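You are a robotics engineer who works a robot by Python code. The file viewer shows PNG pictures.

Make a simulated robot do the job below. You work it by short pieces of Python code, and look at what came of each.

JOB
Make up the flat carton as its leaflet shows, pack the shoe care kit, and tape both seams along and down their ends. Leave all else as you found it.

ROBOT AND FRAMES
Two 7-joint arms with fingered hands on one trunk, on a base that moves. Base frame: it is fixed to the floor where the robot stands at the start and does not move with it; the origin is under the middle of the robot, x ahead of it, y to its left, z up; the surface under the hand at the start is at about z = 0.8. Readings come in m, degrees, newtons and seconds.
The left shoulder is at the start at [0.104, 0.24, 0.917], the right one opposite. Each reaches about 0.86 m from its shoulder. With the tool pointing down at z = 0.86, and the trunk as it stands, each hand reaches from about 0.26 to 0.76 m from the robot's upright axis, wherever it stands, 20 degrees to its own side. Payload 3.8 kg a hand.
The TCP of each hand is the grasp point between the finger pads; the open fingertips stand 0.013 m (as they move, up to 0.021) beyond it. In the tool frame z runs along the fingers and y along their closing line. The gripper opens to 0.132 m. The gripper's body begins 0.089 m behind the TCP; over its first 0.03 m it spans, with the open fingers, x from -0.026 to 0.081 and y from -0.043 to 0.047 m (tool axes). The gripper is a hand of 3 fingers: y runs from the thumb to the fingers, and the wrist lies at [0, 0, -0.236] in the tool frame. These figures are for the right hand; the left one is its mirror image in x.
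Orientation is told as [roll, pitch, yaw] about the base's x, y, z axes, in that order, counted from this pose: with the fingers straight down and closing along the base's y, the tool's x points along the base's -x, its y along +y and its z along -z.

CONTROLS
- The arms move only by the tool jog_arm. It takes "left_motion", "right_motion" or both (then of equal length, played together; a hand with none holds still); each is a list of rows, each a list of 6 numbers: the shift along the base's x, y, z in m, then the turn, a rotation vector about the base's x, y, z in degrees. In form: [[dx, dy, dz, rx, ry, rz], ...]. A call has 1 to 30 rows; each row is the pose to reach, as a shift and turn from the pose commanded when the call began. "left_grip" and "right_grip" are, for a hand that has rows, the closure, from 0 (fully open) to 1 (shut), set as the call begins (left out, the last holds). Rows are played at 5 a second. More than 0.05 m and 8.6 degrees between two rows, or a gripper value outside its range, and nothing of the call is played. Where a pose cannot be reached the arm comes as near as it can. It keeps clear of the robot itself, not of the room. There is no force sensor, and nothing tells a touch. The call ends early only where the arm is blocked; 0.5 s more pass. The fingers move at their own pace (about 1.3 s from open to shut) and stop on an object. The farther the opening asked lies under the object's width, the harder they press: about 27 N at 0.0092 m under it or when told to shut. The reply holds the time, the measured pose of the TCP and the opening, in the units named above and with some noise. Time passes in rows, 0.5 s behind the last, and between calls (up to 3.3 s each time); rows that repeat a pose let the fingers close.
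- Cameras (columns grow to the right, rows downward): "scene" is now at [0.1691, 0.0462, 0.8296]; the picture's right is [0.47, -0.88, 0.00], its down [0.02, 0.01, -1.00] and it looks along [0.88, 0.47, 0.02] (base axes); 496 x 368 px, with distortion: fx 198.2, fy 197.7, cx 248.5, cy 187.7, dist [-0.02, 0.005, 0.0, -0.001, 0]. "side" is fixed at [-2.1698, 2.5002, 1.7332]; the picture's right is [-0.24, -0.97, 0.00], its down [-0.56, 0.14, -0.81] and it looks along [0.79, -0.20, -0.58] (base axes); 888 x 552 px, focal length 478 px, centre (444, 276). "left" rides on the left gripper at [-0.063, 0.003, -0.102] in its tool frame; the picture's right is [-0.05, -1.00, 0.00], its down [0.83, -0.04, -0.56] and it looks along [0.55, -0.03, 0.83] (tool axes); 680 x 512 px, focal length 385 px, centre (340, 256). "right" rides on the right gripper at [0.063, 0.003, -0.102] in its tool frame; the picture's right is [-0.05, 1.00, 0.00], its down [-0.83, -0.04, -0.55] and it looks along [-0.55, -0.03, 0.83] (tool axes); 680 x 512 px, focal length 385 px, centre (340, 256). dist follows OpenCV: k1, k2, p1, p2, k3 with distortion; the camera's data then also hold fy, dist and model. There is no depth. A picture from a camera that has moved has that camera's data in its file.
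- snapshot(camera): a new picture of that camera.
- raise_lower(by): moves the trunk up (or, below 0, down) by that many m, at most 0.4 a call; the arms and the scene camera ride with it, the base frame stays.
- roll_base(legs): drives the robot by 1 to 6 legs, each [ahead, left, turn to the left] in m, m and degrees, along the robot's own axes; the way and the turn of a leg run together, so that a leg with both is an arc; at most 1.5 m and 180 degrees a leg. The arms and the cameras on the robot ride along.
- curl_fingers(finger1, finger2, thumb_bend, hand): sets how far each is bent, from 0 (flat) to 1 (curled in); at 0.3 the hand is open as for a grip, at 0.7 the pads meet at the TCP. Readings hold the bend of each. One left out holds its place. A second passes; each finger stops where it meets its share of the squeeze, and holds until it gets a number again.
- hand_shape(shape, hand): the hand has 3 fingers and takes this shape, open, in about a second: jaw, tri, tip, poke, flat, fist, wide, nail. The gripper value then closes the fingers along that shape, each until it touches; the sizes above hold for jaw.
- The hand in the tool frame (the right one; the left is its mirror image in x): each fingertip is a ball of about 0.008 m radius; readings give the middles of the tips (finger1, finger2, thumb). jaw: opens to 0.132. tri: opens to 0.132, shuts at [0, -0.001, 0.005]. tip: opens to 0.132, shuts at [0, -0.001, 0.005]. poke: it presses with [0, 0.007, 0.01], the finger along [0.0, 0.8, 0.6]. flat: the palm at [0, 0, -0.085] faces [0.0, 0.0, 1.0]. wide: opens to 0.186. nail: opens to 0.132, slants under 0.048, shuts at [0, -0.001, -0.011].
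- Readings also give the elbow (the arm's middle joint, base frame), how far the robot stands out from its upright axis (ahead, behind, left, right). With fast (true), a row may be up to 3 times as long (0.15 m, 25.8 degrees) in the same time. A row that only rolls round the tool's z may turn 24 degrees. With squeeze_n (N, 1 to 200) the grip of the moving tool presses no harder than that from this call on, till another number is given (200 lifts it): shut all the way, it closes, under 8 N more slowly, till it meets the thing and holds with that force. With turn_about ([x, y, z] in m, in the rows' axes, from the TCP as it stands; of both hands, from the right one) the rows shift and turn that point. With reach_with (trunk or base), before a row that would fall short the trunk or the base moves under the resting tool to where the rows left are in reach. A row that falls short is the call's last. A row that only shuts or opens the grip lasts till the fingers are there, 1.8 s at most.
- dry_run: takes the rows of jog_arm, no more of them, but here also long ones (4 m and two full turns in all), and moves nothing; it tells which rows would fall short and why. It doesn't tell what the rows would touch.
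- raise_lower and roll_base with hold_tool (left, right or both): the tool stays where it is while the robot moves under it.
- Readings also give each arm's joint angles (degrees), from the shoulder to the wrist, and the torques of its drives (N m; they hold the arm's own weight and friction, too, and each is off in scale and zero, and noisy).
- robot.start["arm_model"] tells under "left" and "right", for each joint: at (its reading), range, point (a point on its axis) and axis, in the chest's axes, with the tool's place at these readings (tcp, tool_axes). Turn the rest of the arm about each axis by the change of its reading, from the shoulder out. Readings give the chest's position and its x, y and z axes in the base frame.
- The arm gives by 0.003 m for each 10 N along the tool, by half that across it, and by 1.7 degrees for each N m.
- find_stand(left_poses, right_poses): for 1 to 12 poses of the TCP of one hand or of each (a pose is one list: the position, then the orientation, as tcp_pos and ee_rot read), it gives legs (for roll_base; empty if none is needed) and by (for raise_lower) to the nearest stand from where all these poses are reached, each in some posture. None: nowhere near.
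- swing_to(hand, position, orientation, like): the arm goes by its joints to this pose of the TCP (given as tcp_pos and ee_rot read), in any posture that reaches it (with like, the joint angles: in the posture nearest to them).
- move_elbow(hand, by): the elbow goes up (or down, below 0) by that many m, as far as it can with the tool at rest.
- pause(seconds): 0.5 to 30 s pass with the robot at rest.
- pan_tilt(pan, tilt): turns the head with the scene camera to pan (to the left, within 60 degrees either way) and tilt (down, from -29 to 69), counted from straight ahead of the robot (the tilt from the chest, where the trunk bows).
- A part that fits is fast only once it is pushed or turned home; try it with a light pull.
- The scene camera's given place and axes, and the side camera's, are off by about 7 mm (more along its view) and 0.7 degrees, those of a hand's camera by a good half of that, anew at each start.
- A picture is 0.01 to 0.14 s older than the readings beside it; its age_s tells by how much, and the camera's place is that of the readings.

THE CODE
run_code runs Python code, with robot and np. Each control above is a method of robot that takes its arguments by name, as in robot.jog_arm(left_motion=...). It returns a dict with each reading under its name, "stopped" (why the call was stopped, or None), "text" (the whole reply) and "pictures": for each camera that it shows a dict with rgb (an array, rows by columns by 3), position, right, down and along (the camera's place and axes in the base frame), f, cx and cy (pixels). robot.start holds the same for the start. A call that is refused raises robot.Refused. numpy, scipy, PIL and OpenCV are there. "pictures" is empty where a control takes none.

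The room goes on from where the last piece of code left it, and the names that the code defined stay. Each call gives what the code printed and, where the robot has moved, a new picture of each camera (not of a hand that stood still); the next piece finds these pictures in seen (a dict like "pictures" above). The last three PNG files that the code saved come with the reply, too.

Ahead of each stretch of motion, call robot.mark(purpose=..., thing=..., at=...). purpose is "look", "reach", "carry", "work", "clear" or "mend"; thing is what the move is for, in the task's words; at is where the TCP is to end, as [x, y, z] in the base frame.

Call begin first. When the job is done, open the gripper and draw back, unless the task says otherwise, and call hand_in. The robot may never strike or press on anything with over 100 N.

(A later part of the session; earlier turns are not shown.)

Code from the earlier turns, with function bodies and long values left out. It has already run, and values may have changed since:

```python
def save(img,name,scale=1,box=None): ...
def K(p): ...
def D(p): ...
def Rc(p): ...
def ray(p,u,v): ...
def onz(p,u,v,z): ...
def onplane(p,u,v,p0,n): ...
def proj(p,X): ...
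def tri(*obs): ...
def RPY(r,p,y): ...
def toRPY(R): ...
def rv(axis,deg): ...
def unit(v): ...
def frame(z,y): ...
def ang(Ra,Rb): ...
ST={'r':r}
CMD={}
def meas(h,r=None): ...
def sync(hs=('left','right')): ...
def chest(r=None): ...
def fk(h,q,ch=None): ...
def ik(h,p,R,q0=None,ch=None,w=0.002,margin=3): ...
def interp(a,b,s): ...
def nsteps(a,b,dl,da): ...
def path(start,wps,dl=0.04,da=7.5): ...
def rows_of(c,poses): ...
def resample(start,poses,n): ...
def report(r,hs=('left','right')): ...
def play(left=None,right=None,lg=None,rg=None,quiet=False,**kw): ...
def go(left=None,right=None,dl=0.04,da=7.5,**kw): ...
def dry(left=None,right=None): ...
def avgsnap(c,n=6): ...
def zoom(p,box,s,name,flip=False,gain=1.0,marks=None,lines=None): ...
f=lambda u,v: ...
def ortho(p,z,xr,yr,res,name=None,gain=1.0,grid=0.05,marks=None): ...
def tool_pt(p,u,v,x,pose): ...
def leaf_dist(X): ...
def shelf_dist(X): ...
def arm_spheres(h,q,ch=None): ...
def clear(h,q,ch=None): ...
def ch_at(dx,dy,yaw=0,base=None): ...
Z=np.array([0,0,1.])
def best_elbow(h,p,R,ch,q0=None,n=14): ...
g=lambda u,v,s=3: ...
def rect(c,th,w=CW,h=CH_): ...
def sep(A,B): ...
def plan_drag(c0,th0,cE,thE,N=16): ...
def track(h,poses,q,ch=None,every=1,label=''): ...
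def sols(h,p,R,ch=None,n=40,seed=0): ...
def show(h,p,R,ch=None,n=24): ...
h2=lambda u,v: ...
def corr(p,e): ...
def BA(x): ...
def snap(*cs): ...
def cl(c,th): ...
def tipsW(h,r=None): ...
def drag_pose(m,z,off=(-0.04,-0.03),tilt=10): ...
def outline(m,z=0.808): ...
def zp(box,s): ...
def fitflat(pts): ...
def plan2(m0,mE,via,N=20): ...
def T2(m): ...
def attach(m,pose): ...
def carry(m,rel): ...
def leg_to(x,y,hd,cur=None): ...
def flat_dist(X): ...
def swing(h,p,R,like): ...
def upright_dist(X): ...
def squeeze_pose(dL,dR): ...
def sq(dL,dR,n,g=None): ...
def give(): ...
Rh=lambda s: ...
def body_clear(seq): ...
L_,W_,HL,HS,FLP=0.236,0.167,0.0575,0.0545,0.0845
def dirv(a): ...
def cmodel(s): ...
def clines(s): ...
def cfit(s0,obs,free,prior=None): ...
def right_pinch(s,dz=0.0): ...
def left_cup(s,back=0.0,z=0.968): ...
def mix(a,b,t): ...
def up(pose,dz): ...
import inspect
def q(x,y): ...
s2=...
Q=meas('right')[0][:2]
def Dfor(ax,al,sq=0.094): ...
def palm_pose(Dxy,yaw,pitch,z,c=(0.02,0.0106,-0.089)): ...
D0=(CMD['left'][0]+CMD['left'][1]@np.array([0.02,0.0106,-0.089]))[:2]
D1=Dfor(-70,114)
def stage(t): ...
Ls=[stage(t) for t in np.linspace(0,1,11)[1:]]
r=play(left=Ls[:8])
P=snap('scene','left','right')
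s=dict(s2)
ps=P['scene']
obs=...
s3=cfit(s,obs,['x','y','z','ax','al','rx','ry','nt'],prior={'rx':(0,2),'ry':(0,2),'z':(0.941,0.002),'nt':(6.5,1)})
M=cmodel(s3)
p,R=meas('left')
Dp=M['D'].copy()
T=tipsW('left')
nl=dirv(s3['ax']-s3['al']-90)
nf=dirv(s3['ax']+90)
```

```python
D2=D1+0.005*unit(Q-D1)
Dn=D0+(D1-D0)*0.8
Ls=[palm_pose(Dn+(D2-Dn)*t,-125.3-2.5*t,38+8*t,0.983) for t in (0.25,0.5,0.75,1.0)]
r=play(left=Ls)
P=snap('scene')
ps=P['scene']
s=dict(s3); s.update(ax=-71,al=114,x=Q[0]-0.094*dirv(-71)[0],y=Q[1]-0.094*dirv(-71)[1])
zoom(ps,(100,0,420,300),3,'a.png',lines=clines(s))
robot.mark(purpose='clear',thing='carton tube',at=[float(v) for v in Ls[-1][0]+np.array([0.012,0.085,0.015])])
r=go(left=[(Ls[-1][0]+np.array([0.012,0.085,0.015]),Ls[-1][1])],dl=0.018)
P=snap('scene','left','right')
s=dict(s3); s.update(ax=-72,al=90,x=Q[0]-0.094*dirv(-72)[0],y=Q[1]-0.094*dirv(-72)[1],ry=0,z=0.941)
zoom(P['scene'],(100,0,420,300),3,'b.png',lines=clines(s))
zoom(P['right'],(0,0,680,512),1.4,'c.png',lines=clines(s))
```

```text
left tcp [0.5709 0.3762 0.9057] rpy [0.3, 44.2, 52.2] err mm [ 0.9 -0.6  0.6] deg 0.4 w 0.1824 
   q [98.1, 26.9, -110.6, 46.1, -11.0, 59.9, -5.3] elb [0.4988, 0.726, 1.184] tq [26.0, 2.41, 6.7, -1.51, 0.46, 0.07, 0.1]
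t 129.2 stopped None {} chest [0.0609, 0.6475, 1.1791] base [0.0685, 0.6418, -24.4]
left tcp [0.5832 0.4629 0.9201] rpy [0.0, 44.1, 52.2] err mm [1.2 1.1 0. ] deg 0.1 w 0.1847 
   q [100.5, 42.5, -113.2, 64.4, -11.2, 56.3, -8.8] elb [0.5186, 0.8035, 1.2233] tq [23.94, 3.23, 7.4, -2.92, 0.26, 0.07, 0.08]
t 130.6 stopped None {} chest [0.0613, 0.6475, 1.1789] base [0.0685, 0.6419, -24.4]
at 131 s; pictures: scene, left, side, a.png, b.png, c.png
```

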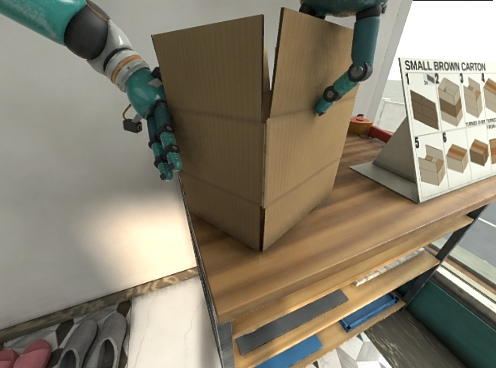

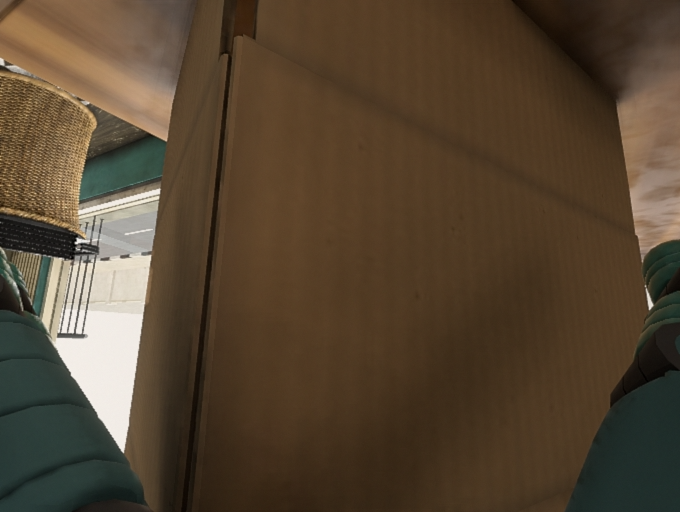

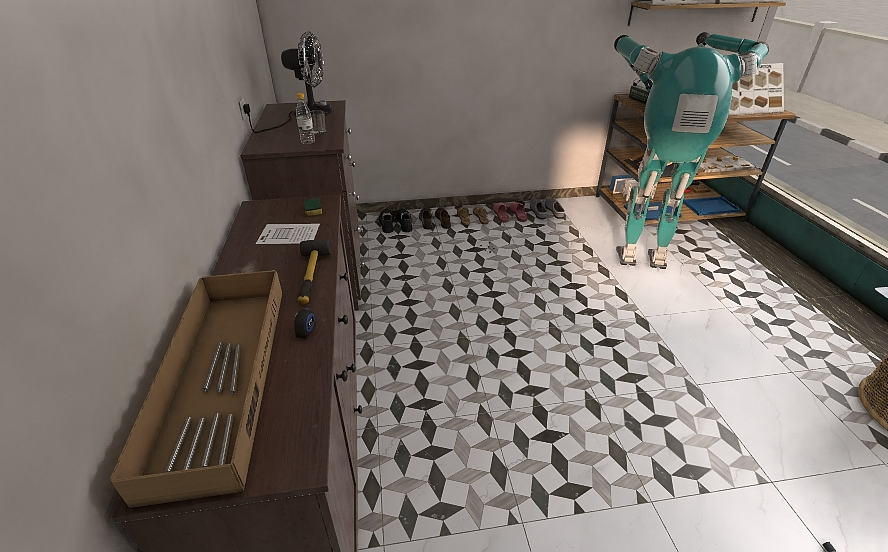

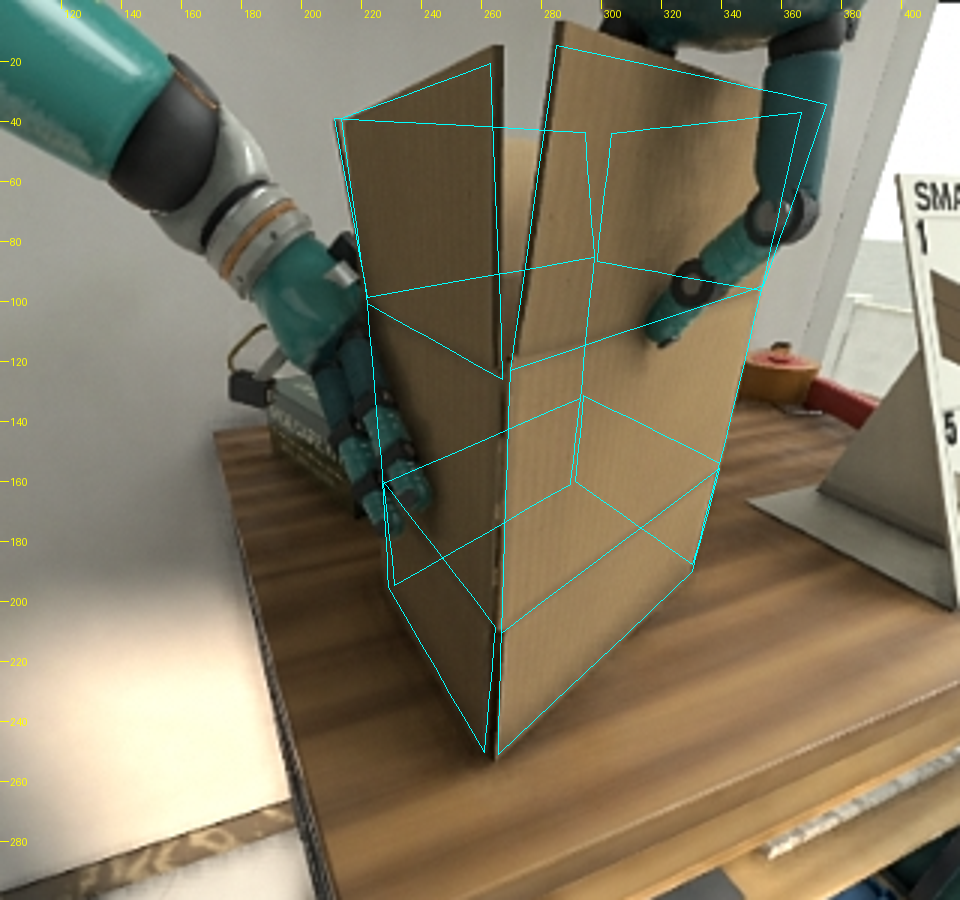

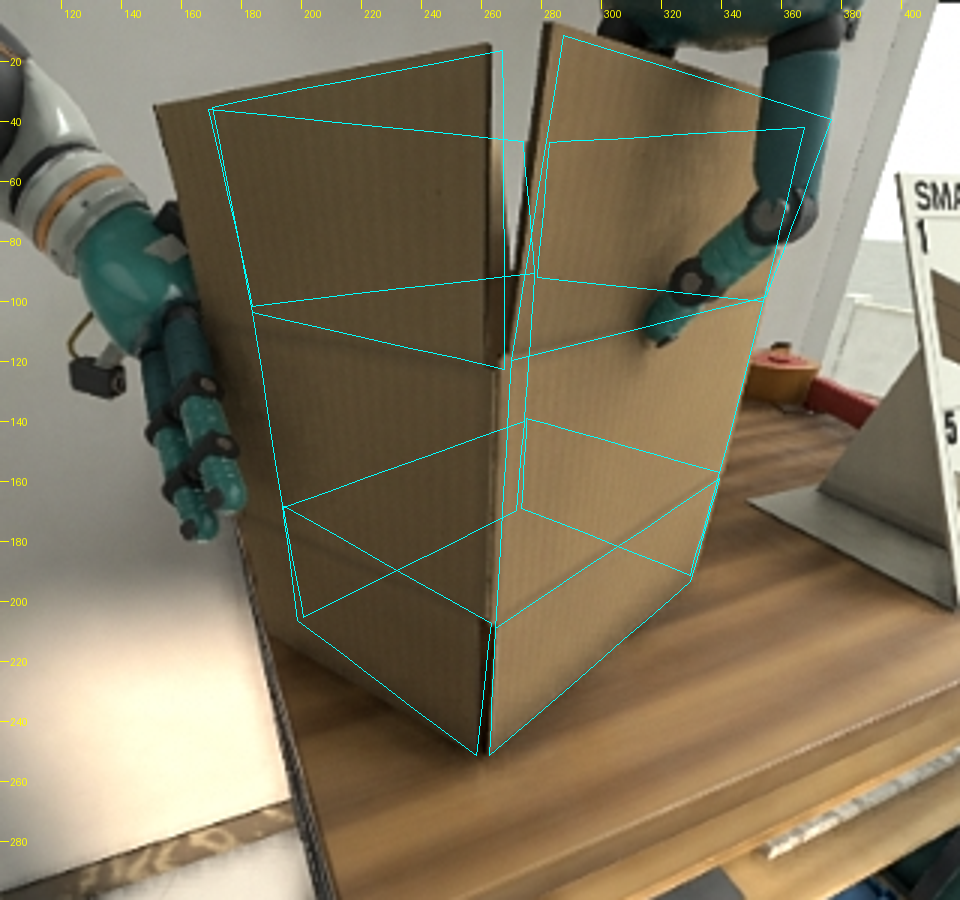

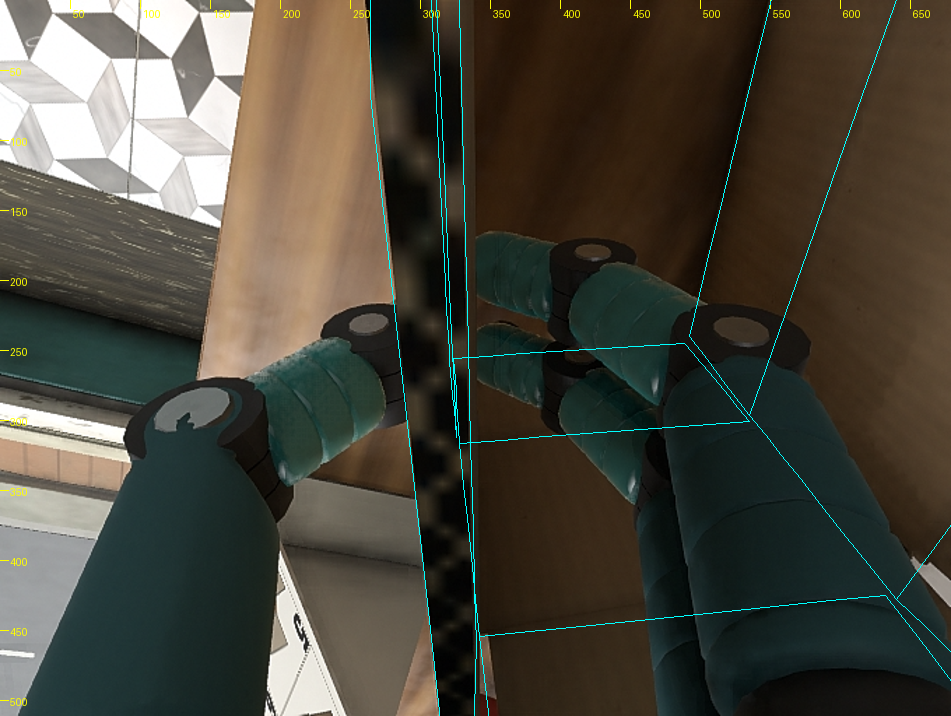

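```python
ps=P['scene']
obs=[(ps,'nbe0',q(491,753)),(ps,'nbe1',q(692,581)),(ps,'lbe1',q(477,754)),(ps,'nbh0',q(494,622)),(ps,'nth0',q(500,355)),(ps,'nte0',q(549,22)),(ps,'lte0',q(155,105)),(ps,'lte1',q(487,44)),(ps,'lbe0',q(262,634))]
s4=cfit(s,obs,['x','y','z','ax','al','rx','ry','nt','lt'],prior={'rx':(0,2),'ry':(0,2),'z':(0.941,0.002),'nt':(6.5,1),'lt':(3.5,1)})
zoom(ps,(100,0,420,300),3,'a.png',lines=clines(s4))
M=cmodel(s4); print({k:np.round(M[k],3) for k in 'ABCD'})
p,R=meas('left'); Dp=M['D'].copy(); Dp[2]=0.984; print('D in tool',R.T@(Dp-p))
T=tipsW('left'); nl=dirv(s4['ax']-s4['al']-90); nf=dirv(s4['ax']+90)
print('finger clear',(T[:2]-M['D'])@nl-0.0095,'thumb',(T[2]-M['D'])@nf-0.0095)
zoom(P['left'],(0,0,680,512),1.4,'b.png',lines=clines(s4))
```

```text
{'x': 0.4326, 'y': 0.437, 'ax': -72.3, 'al': 81.6, 'z': 0.9419, 'rx': -1.4, 'ry': -0.1, 'nt': 7.1, 'ft': 11.5, 'lt': 3.6, 'nb': -0.3, 'lb': 2.2} res [0.8 0.4 0.2 0.9 1.1 1.6 0.2 0.7 2.4]
{'A': array([0.433, 0.437, 0.944]), 'B': array([0.504, 0.212, 0.944]), 'C': array([0.654, 0.286, 0.94 ]), 'D': array([0.583, 0.511, 0.94 ])}
D in tool [ 0.0177  0.0297 -0.0718]
finger clear [0.0475 0.0419] thumb 0.03631467210643517
at 131 s; pictures: a.png, b.png
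```

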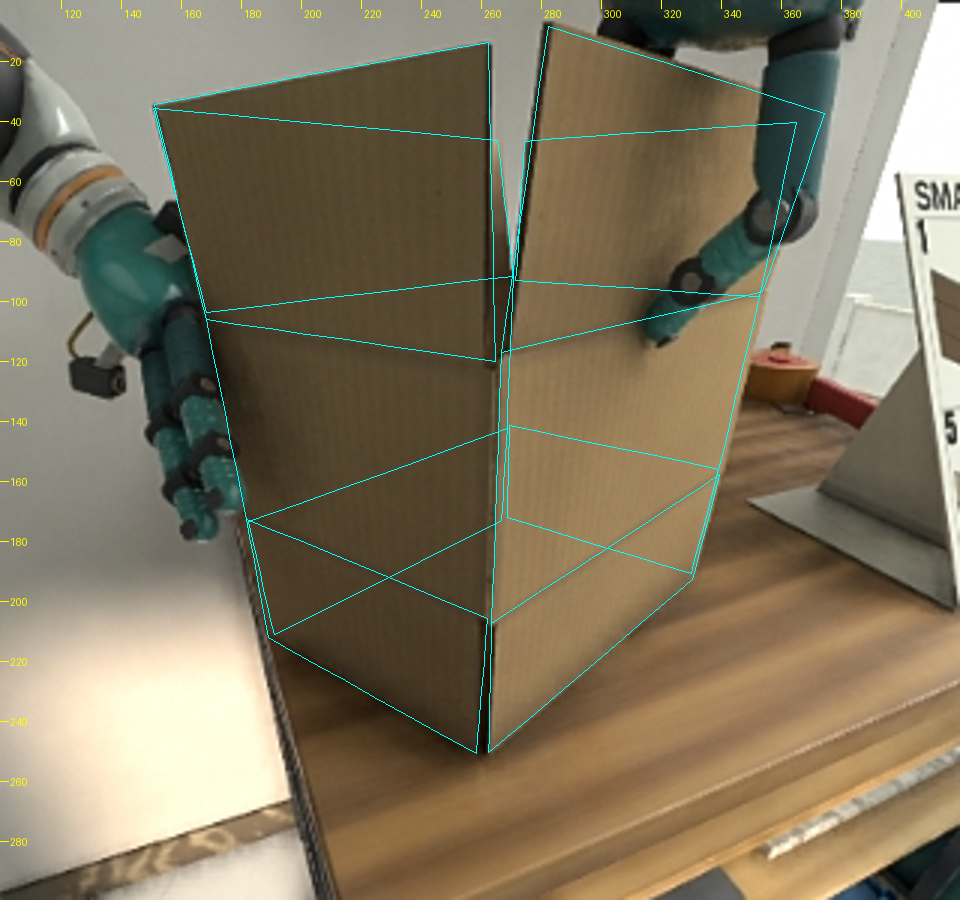

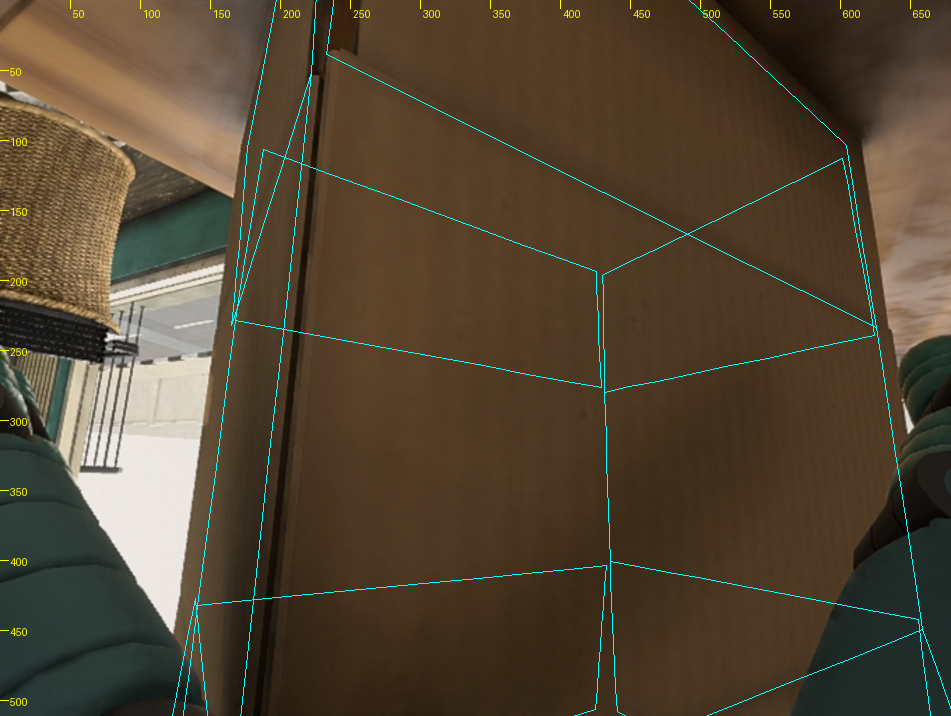

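```python
p,R=CMD['left']; tgt=p+0.045*dirv(105)
robot.mark(purpose='clear',thing='carton tube',at=[float(v) for v in tgt])
r=go(left=[(tgt,R)],dl=0.016)
P=snap('scene','left')
zoom(P['scene'],(100,0,420,300),3,'a.png',lines=clines(s4))
```

```text
left tcp [0.5721 0.5042 0.9209] rpy [0.2, 43.9, 52.3] err mm [ 1.7 -1.1  0.8] deg 0.2 w 0.1847 
   q [101.3, 50.5, -114.1, 75.0, -13.0, 53.0, -9.7] elb [0.521, 0.8444, 1.2403] tq [22.22, 2.98, 7.75, -2.56, 0.28, 0.09, 0.06]
t 131.7 stopped None {} chest [0.0612, 0.6475, 1.1789] base [0.0685, 0.6419, -24.4]
at 132 s; pictures: scene, left, side, a.png
```

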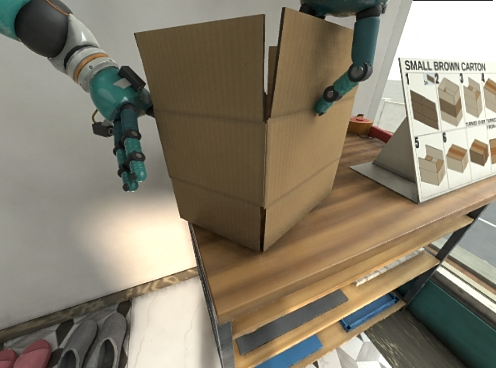

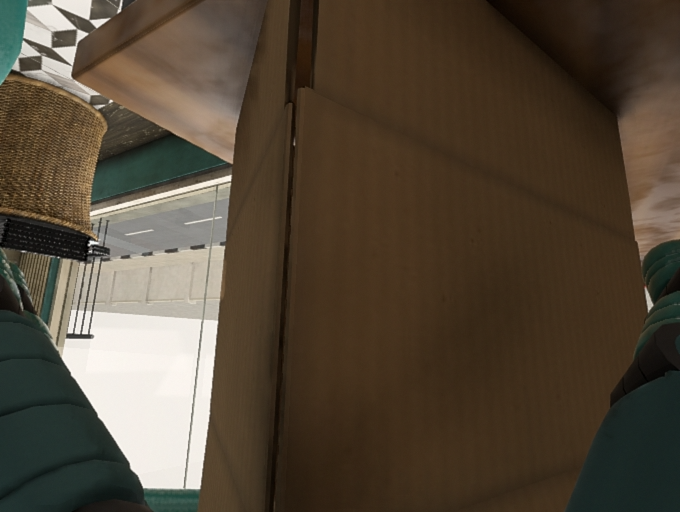

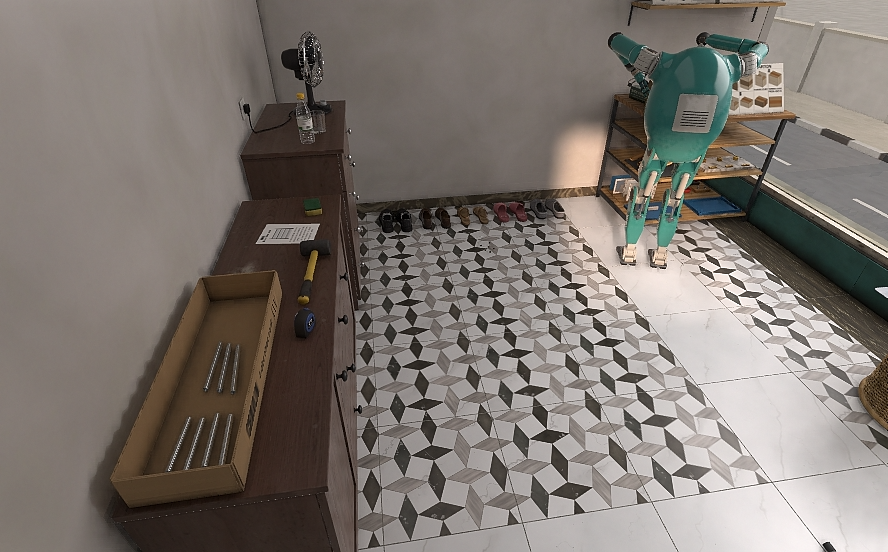

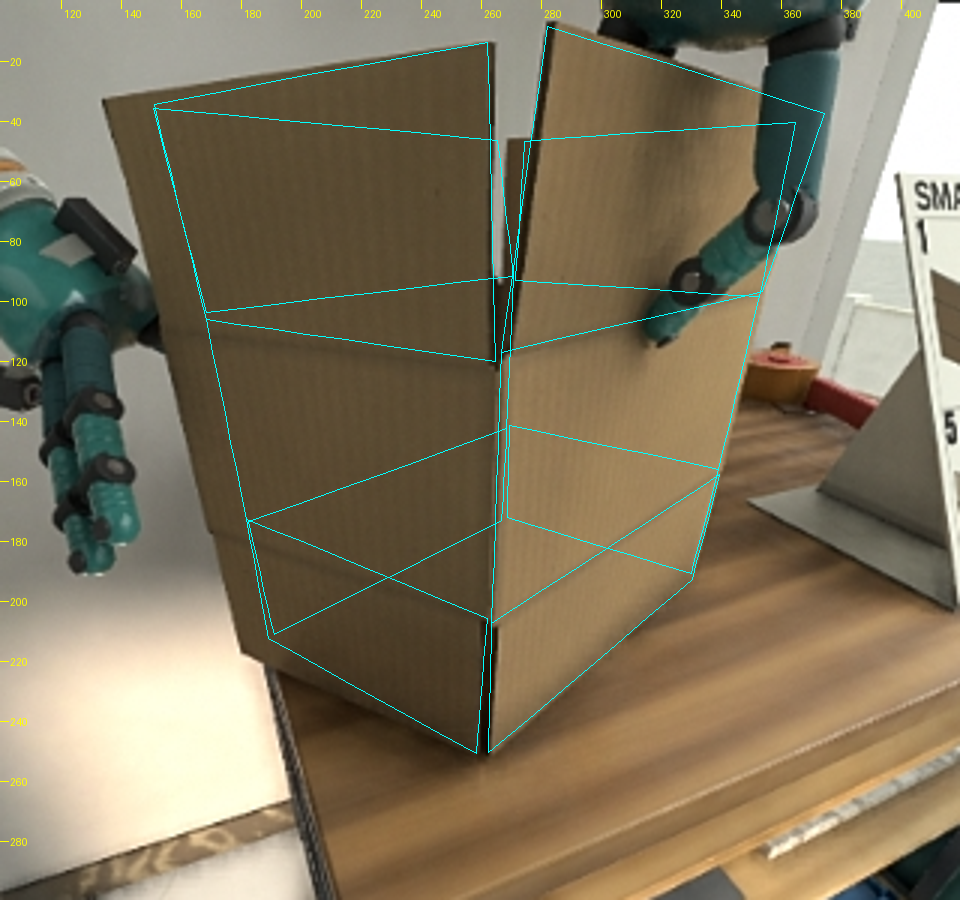

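```python
ps=P['scene']
obs=[(ps,'nbe0',q(493,754)),(ps,'nbe1',q(692,581)),(ps,'lbe1',q(479,756)),(ps,'nbh0',q(497,626)),(ps,'nth0',q(502,357)),(ps,'nte0',q(553,22)),(ps,'lte0',q(103,100)),(ps,'lte1',q(491,43)),(ps,'lbe0',q(242,652)),(ps,'lbh0',q(209,532))]
s5=cfit(s4,obs,['x','y','z','ax','al','rx','ry','nt','lt'],prior={'rx':(0,2),'ry':(0,2),'z':(0.941,0.002),'nt':(6.5,1),'lt':(3.5,1)})
M=cmodel(s5); print({k:np.round(M[k],3) for k in 'ABCD'}, Dfor(s5['ax'],s5['al']))
def push(al,back=0.0,ax=-71.5):
    Dd=Dfor(ax,al); Dd=Dd+(np.interp(al,[80,110],[0.0,0.005])-back)*unit(Q-Dd)
    return palm_pose(Dd,ax-al/2-np.interp(al,[75,110],[10,1]),np.interp(al,[100,132],[46,58]),np.interp(al,[75,132],[0.985,0.978]),c=(0.02,0.008,-0.089))
als=[75,81,87,93,99,105,110,115,120,124,128,132]
Ls=path(CMD['left'],[push(75,0.004)],0.02,6)+[push(a) for a in als[1:]]
print(len(Ls),dry(left=Ls))
for a in (75,100,132):
    p,R=push(a); T=np.array(ST['r']['left_fingertips'])@R.T+p; Dd=np.r_[Dfor(-71.5,a),0]
    print(a,p.round(3),'finger',((T[:2]-Dd)@dirv(-71.5-a-90)-0.0095).round(3),'thumb',((T[2]-Dd)@dirv(-71.5+90)-0.0095).round(3))
```

```text
{'x': 0.4311, 'y': 0.4372, 'ax': -72.1, 'al': 74.2, 'z': 0.9422, 'rx': -1.2, 'ry': -0.4, 'nt': 7.3, 'ft': 11.5, 'lt': 3.7, 'nb': -0.3, 'lb': 2.2} res [1.  0.7 0.2 1.3 0.9 1.7 0.9 0.6 1.9 2.7]
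{'A': array([0.431, 0.437, 0.943]), 'B': array([0.504, 0.213, 0.945]), 'C': array([0.643, 0.305, 0.941]), 'D': array([0.57, 0.53, 0.94])} [0.5707 0.5286]
13 left hand would fall short: row 13 (row 13: the arm is stretched; short by 0.007 m and 2.0 degrees; the last pose is in reach with the trunk moved by -0.1 m; with reach_with the robot looks for a place from which the rows are in reach)
left fingertips at the last pose, as now bent (base frame): [[0.506, 0.431, 0.896], [0.49, 0.418, 0.909], [0.629, 0.274, 0.899]]
75 [0.554 0.483 0.907] finger [0.061 0.055] thumb 0.031
100 [0.573 0.415 0.904] finger [0.032 0.022] thumb 0.016
132 [0.562 0.342 0.892] finger [ 0.016 -0.001] thumb 0.003
at 132 s; pictures: scene, side
```

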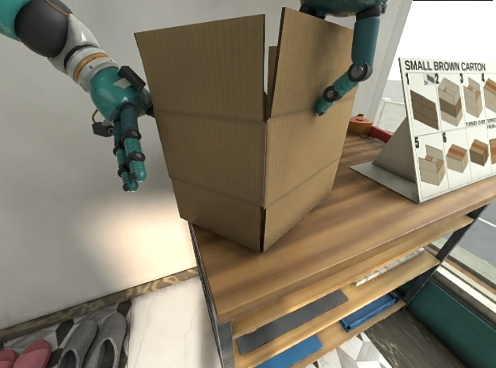

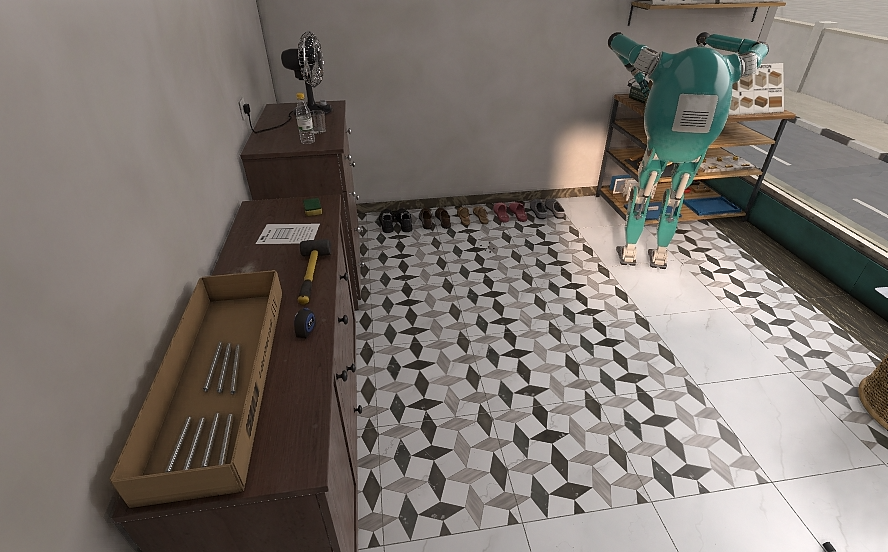

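```python
Rr0=CMD['right']
def shf(a): return np.array([-0.014,0.022,0])*np.interp(a,[90,128],[0,1])
pre=path(CMD['left'],[push(75,0.004)],0.02,6)
Ls=pre+[(push(a)[0]+shf(a),push(a)[1]) for a in als[1:]]
Rs=[Rr0]*len(pre)+[(Rr0[0]+shf(a),Rr0[1]) for a in als[1:]]
t=dry(left=Ls,right=Rs); print(t)
if t.startswith('every'):
    robot.mark(purpose='work',thing='carton tube: overbend the corners so it stays square',at=[float(v) for v in Ls[-1][0]])
    r=play(left=Ls,right=Rs)
    P=snap('scene','right')
    Qn=meas('right')[0][:2]
    s=dict(s5); s.update(ax=-71.5,al=132,x=Qn[0]-0.094*dirv(-71.5)[0],y=Qn[1]-0.094*dirv(-71.5)[1])
    zoom(P['scene'],(100,0,420,300),3,'a.png',lines=clines(s))
    zoom(P['right'],(0,0,680,512),1.4,'c.png',lines=clines(s))
```

```text
every row is in reach
left fingertips at the last pose, as now bent (base frame): [[0.492, 0.453, 0.896], [0.476, 0.44, 0.909], [0.615, 0.296, 0.899]]
right fingertips at the last pose, as now bent (base frame): [[0.447, 0.381, 1.002], [0.454, 0.358, 1.001], [0.438, 0.365, 1.002]]
left tcp [0.5488 0.3651 0.8939] rpy [0.5, 32.4, 41.8] err mm [1.1 0.9 2. ] deg 0.6 w 0.1848 
   q [101.9, 17.7, -114.7, 39.0, -18.6, 66.3, -4.4] elb [0.474, 0.674, 1.1919] tq [24.02, 1.41, 5.81, -2.55, 0.46, -0.09, 0.09]
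right tcp [0.4419 0.3674 1.0059] rpy [4.9, -0.1, -69.6] err mm [-1.9 -0.1  1.4] deg 0.5 w 0.0004 
   q [91.2, 51.4, -65.3, 104.2, 92.1, -91.0, 27.4] elb [0.2038, 0.1607, 1.2148] tq [14.71, 4.51, 7.89, -0.91, -0.3, 0.77, -0.01]
t 134.8 stopped None {} chest [0.0611, 0.6474, 1.1789] base [0.0685, 0.6418, -24.4]
at 135 s; pictures: scene, right, left, side, a.png, c.png
```

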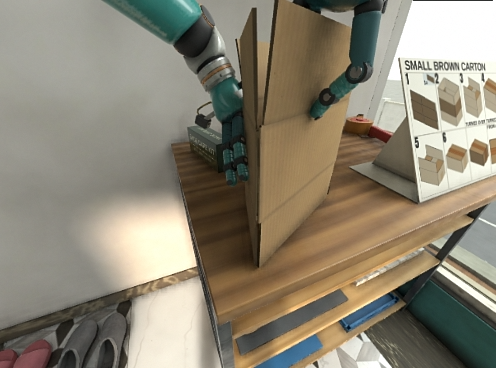

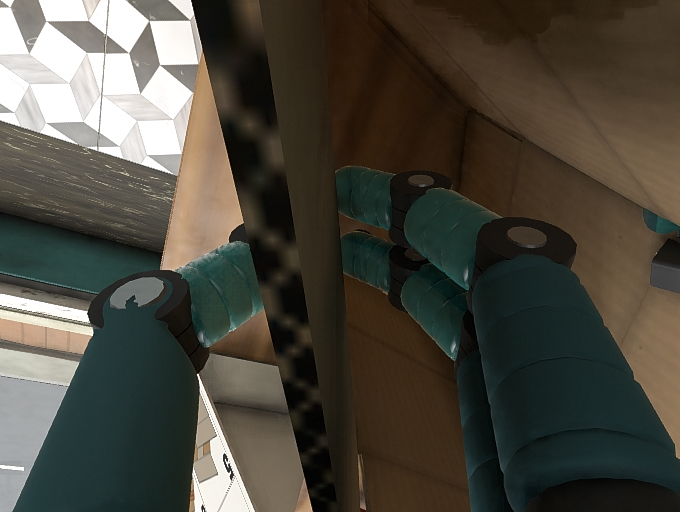

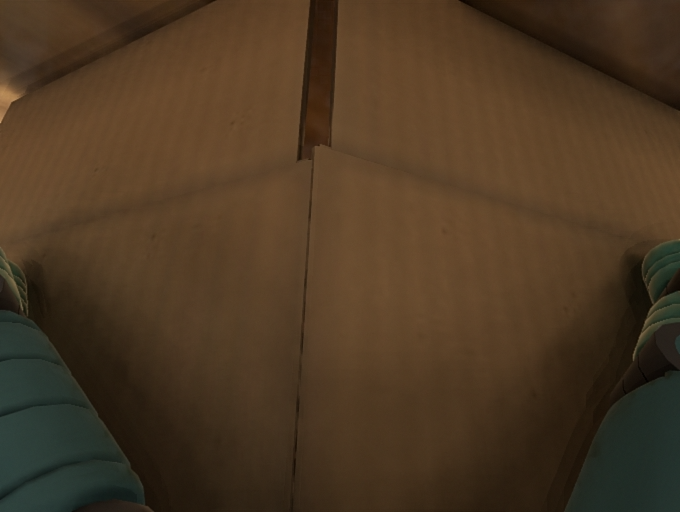

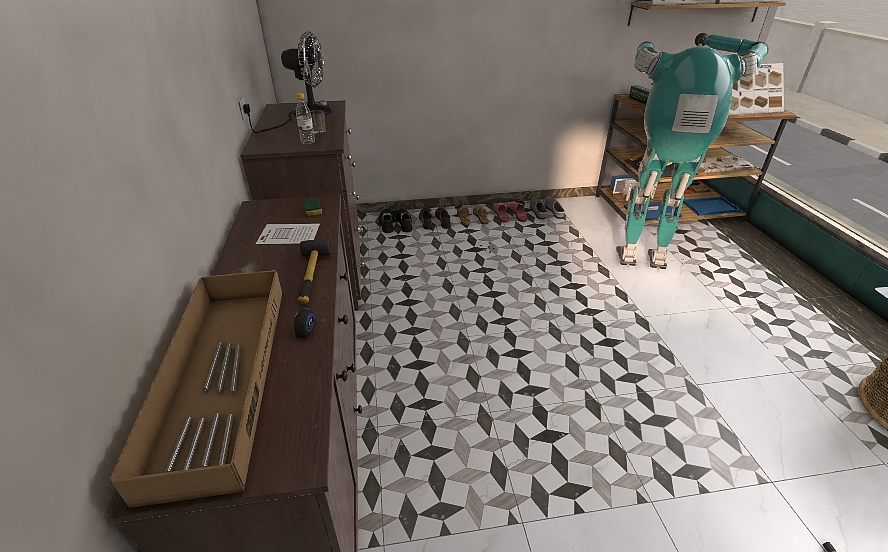

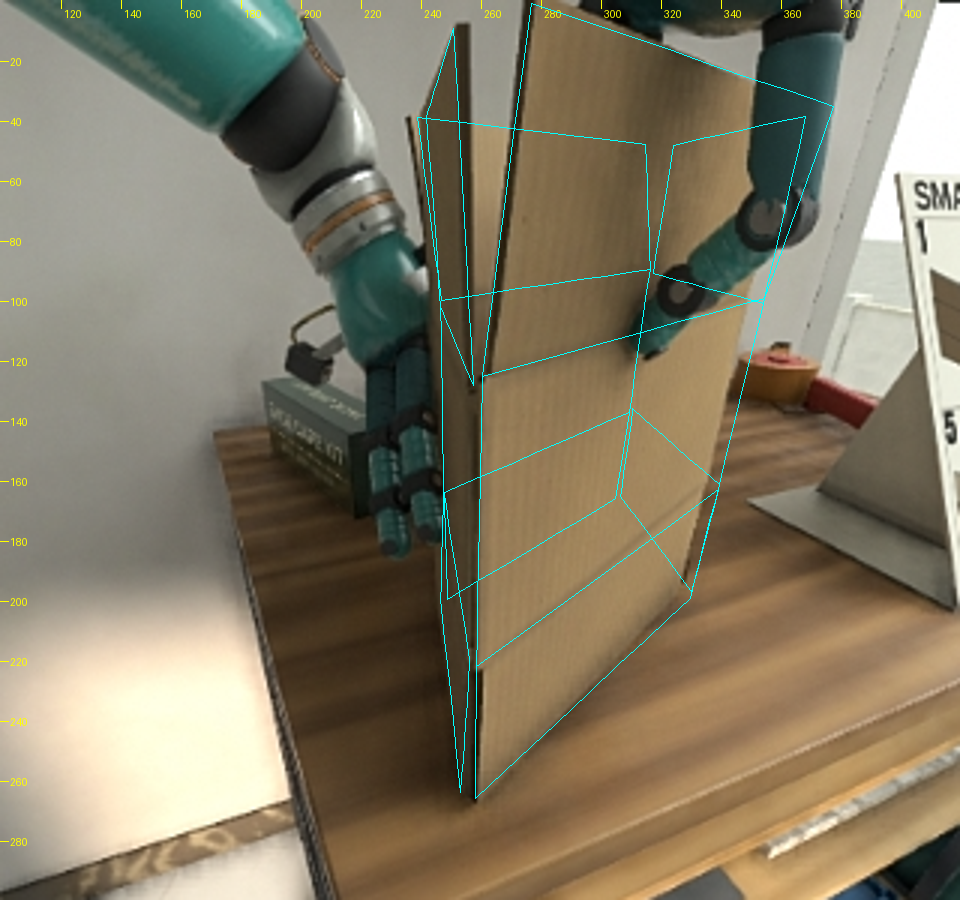

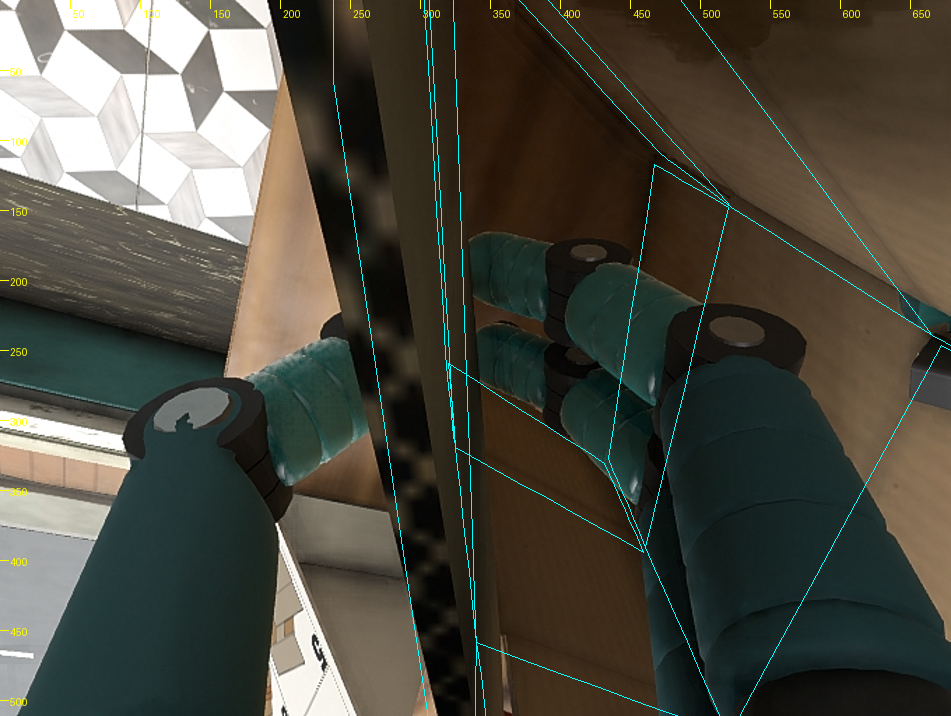

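```python
back=[126,118,110,102,94,87,80]
Rend=(Rr0[0]+np.array([-0.012,0.0,0]),Rr0[1])
Rs=[interp(CMD['right'],Rend,(i+1)/len(back)) for i in range(len(back))]
Ls=[(push(a,0.012*(i+1)/len(back))[0]+(Rs[i][0]-Rr0[0]),push(a)[1]) for i,a in enumerate(back)]
robot.mark(purpose='clear',thing='carton tube',at=[float(v) for v in Ls[-1][0]])
r=play(left=Ls,right=Rs)
P=snap('scene','right','left')
Qn=meas('right')[0][:2]
s=dict(s5); s.update(ax=-71,al=90,x=Qn[0]-0.094*dirv(-71)[0],y=Qn[1]-0.094*dirv(-71)[1])
zoom(P['scene'],(100,0,420,300),3,'a.png',lines=clines(s))
```

```text
left tcp [0.5552 0.48   0.9058] rpy [-0.2, 44.1, 59.6] err mm [-0.3 -0.2 -0.7] deg 0.2 w 0.1848 
   q [101.2, 50.2, -114.5, 82.2, -13.1, 40.1, -3.1] elb [0.5203, 0.8468, 1.2361] tq [21.36, 2.56, 8.37, -1.98, 0.26, 0.01, 0.04]
right tcp [0.4474 0.3444 1.0074] rpy [4.9, -0.1, -69.9] err mm [ 1.6 -1.1  2.9] deg 0.3 w 0.0007 
   q [90.3, 53.4, -64.9, 102.4, 92.2, -90.9, 23.7] elb [0.1947, 0.1544, 1.212] tq [14.45, 4.93, 7.03, -0.22, -0.05, 0.06, 0.0]
t 136.7 stopped None {} chest [0.0608, 0.6477, 1.1792] base [0.0685, 0.6419, -24.4]
at 137 s; pictures: scene, right, left, side, a.png
```

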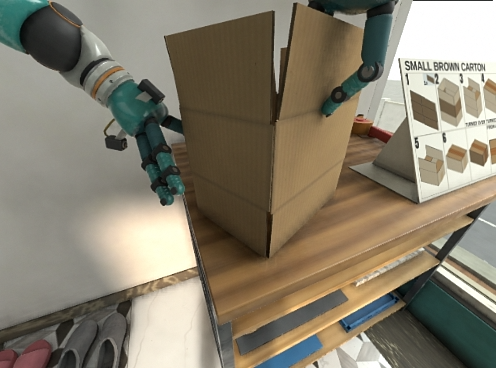

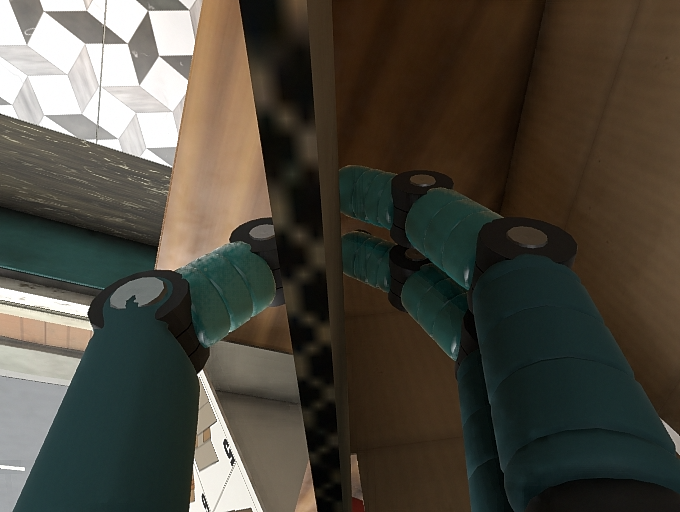

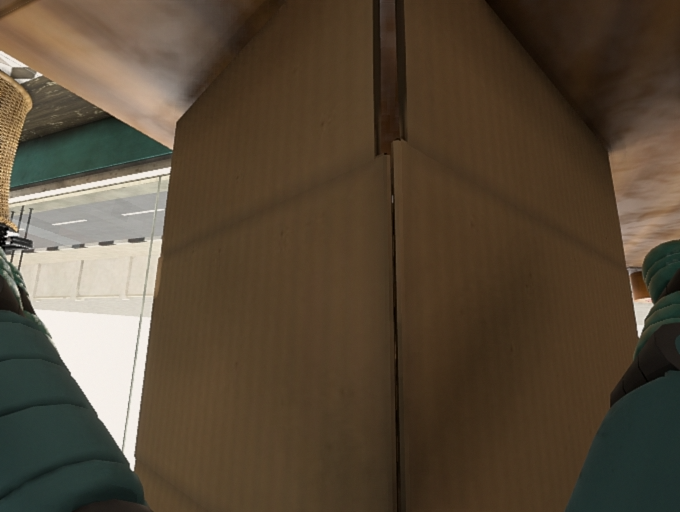

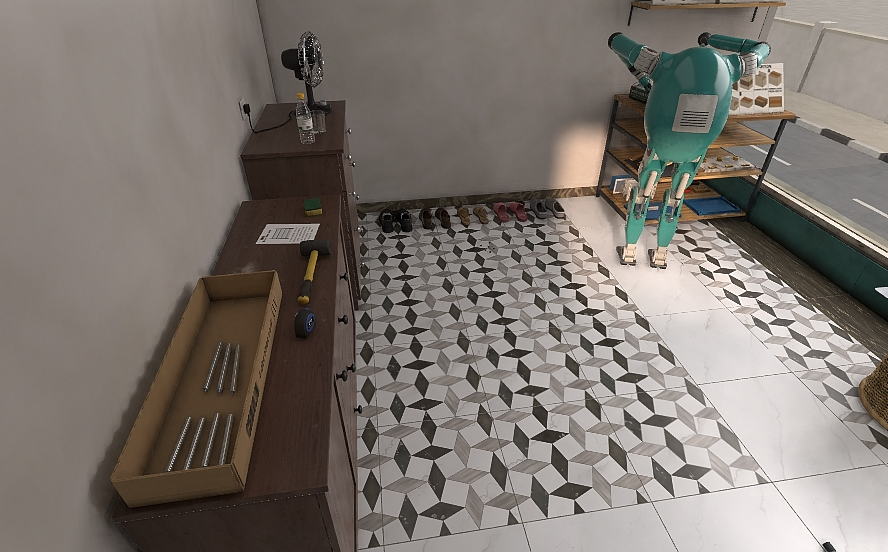

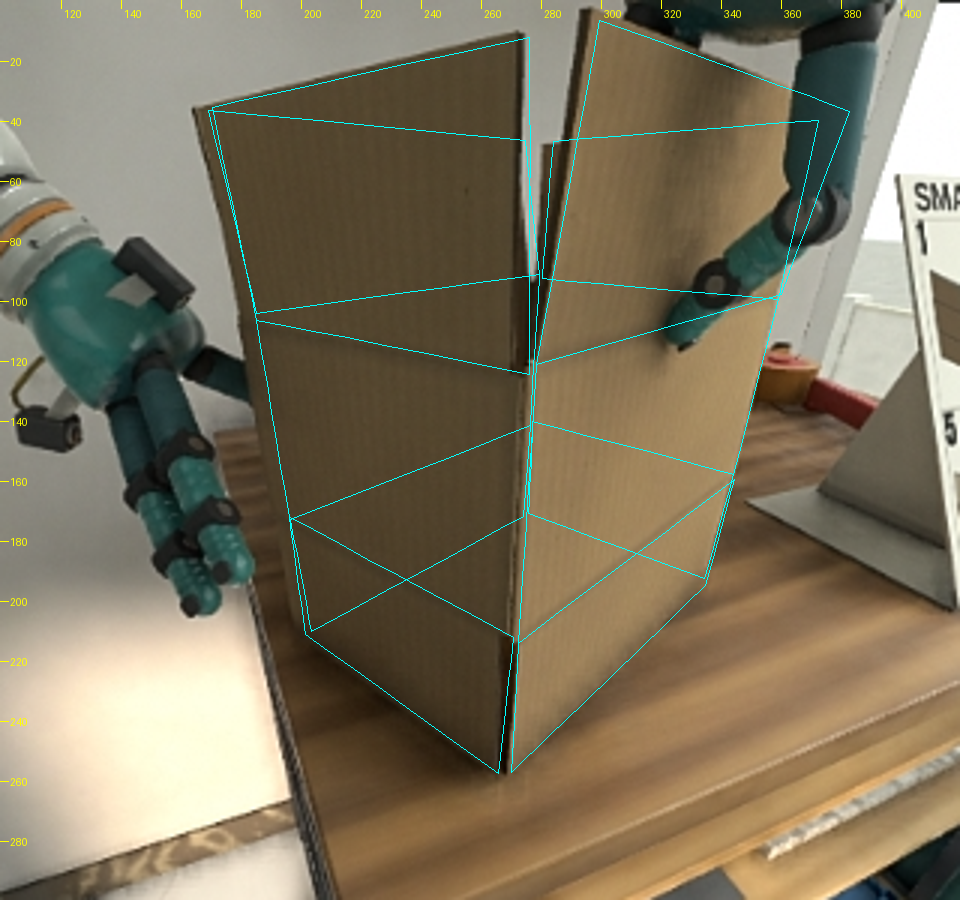

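```python
ps=P['scene']; pl=P['left']
obs=[(ps,'nbe0',q(511,771)),(ps,'lbe1',q(498,773)),(ps,'nbh0',q(514,640)),(ps,'nth0',q(533,362)),(ps,'nte0',q(592,8)),(ps,'lte0',q(195,108)),(ps,'lte1',q(521,35)),(ps,'lbe0',q(295,631)),(ps,'nbe1',q(703,587)),
     (pl,'lbh0',(382,155)),(pl,'fbh1',(400,140)),(pl,'lbe1',(177,122)),(pl,'fbe0',(608,152)),(pl,'lbh1',(163,255))]
s6=cfit(s,obs,['x','y','z','ax','al','rx','ry','nt','lt','nb','lb','fb'],prior={'rx':(0,2),'ry':(0,2),'z':(0.941,0.002),'nt':(6.5,1),'lt':(3.5,1),'nb':(0,2),'lb':(0,2),'fb':(0,2)} if 'fb' in s or s.update(fb=0) is None else None)
M=cmodel(s6); print({k:np.round(M[k],3) for k in 'ABCD'})
zoom(P['left'],(0,0,680,512),1.4,'b.png',lines=clines(s6))
zoom(P['right'],(0,0,680,512),1.4,'c.png',lines=clines(s6),gain=1.5)
```

```text
{'x': 0.4167, 'y': 0.4357, 'ax': -70.2, 'al': 90.7, 'z': 0.9434, 'rx': -1.6, 'ry': -0.2, 'nt': 7.4, 'ft': 11.5, 'lt': 3.9, 'nb': 0.5, 'lb': 2.4, 'fb': 2.4} res [ 1.1  1.1  0.6  1.3  0.4  3.4  2.9  2.7  1.   1.2 10.6  0.9  0.5  3.4]
{'A': array([0.417, 0.436, 0.945]), 'B': array([0.497, 0.214, 0.946]), 'C': array([0.654, 0.268, 0.942]), 'D': array([0.574, 0.49 , 0.941])}
at 137 s; pictures: b.png, c.png
```

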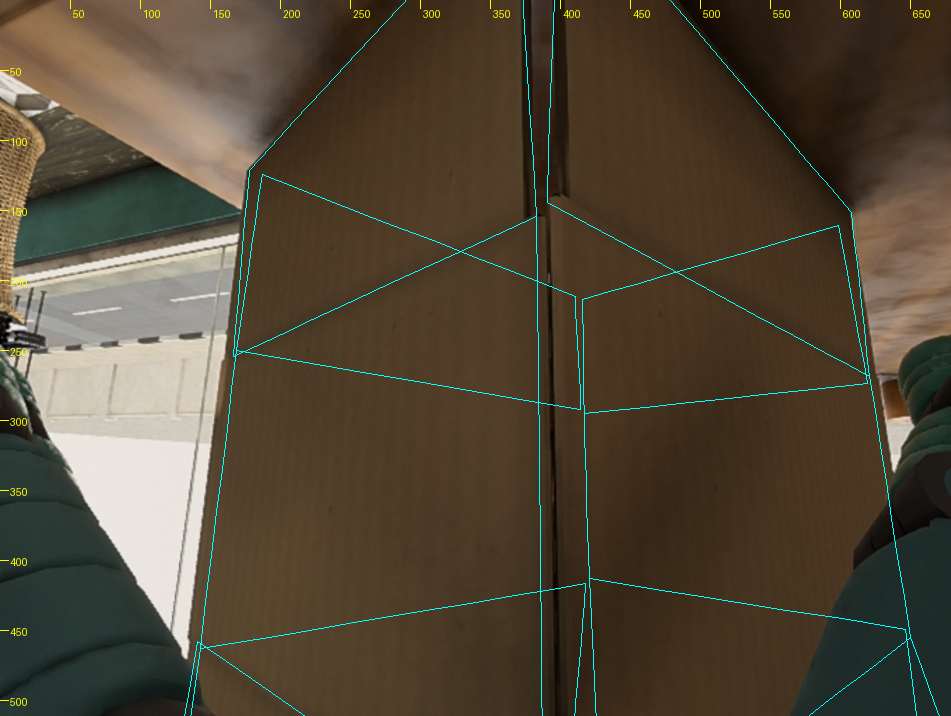

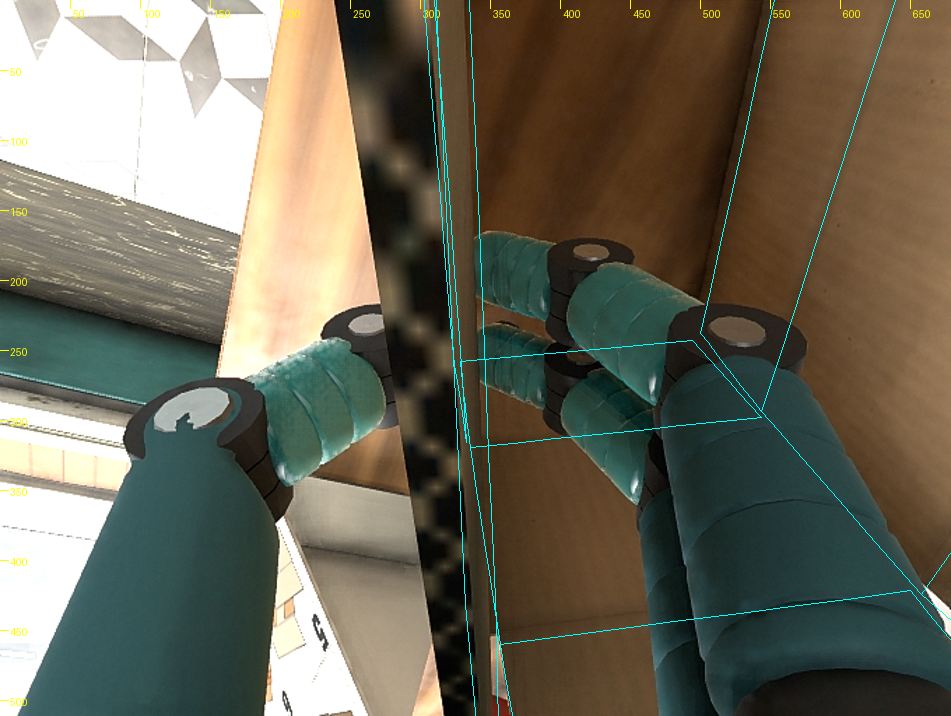

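```python
CT=dict(s6); CT.update(z=0.940,rx=0,ry=0,al=90.5)
def cframe(s):
    e=dirv(s['ax']); far=np.cross(Z,e); M=cmodel(s); c=M['mid'].copy(); return c,e,far
def short_pose(s,side,th,lean,cross=0.0,back=0.0,w=0.0,cam_in=False,rho=0.072):
    # side 'l' or 'r'; th flap angle from upright, inward; lean: hand leans outward by this; cross: hand points toward 'far' by this
    c,e,far=cframe(s); d=e if side=='l' else -e
    H=c-d*L_/2+Z*HS+far*w
    t=np.radians(th); fd=d*np.sin(t)+Z*np.cos(t); n=-d*np.cos(t)+Z*np.sin(t)
    la=np.radians(lean); z0=-Z*np.cos(la)+d*np.sin(la); xin=d*np.cos(la)+Z*np.sin(la)   # xin: across the two fingers, toward the carton's middle
    zt=z0*np.cos(np.radians(cross))+far*np.sin(np.radians(cross))
    k=xin@n   # <0: inner finger touches
    mid=H+fd*(rho-0.012)+n*(0.0095+back+0.012*abs(k))
    p=mid-zt*0.005
    return p,zt,xin
def right_short(s,th,**k):
    p,zt,xin=short_pose(s,'r',th,0,cross=k.pop('cross',14),w=0.008,**k); return p,frame(zt,np.cross(zt,xin))
def left_short(s,th,lean=22,**k):
    p,zt,xin=short_pose(s,'l',th,lean,**k); return p,frame(zt,np.cross(zt,xin))
print(np.round(right_short(CT,0)[1],2),np.round(CMD['right'][1],2)); print(np.round(left_short(CT,0)[1],2),np.round(CMD['left'][1],2))
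pR,RR=CMD['right']; pL,RL=CMD['left']; c,e,far=cframe(CT)
r0=right_short(CT,-4,back=0.014); l0=left_short(CT,-4,back=0.014)
Rw=[(pR-RR[:,2]*0.10,RR),(r0[0]+Z*0.05+0.02*(-e),r0[1]),up(r0,0.03),r0]
Lw=[(pL-e*0.075+Z*0.03,RL),l0]
ths=[0,10,22,35,48,61,74,87,99,110,120,128,135]
print(dry(left=path(CMD['left'],Lw)+[left_short(CT,t) for t in ths]))
print(dry(right=path(CMD['right'],Rw)+[right_short(CT,t) for t in ths]))
```

```text
[[-0.34  0.91  0.23]
 [ 0.94  0.33  0.08]
 [ 0.    0.24 -0.97]] [[-0.34  0.94  0.08]
 [ 0.94  0.34  0.03]
 [ 0.    0.09 -1.  ]]
[[ 0.31 -0.94  0.13]
 [-0.87 -0.34 -0.35]
 [ 0.37  0.   -0.93]] [[-0.36 -0.86 -0.35]
 [-0.62  0.5  -0.6 ]
 [ 0.69 -0.   -0.72]]
every row is in reach
left fingertips at the last pose, as now bent (base frame): [[0.412, 0.392, 0.979], [0.418, 0.371, 0.989], [0.603, 0.447, 0.979]]
every row is in reach
right fingertips at the last pose, as now bent (base frame): [[0.567, 0.309, 0.969], [0.575, 0.287, 0.968], [0.558, 0.293, 0.966]]
at 137 s; pictures: scene, side
```

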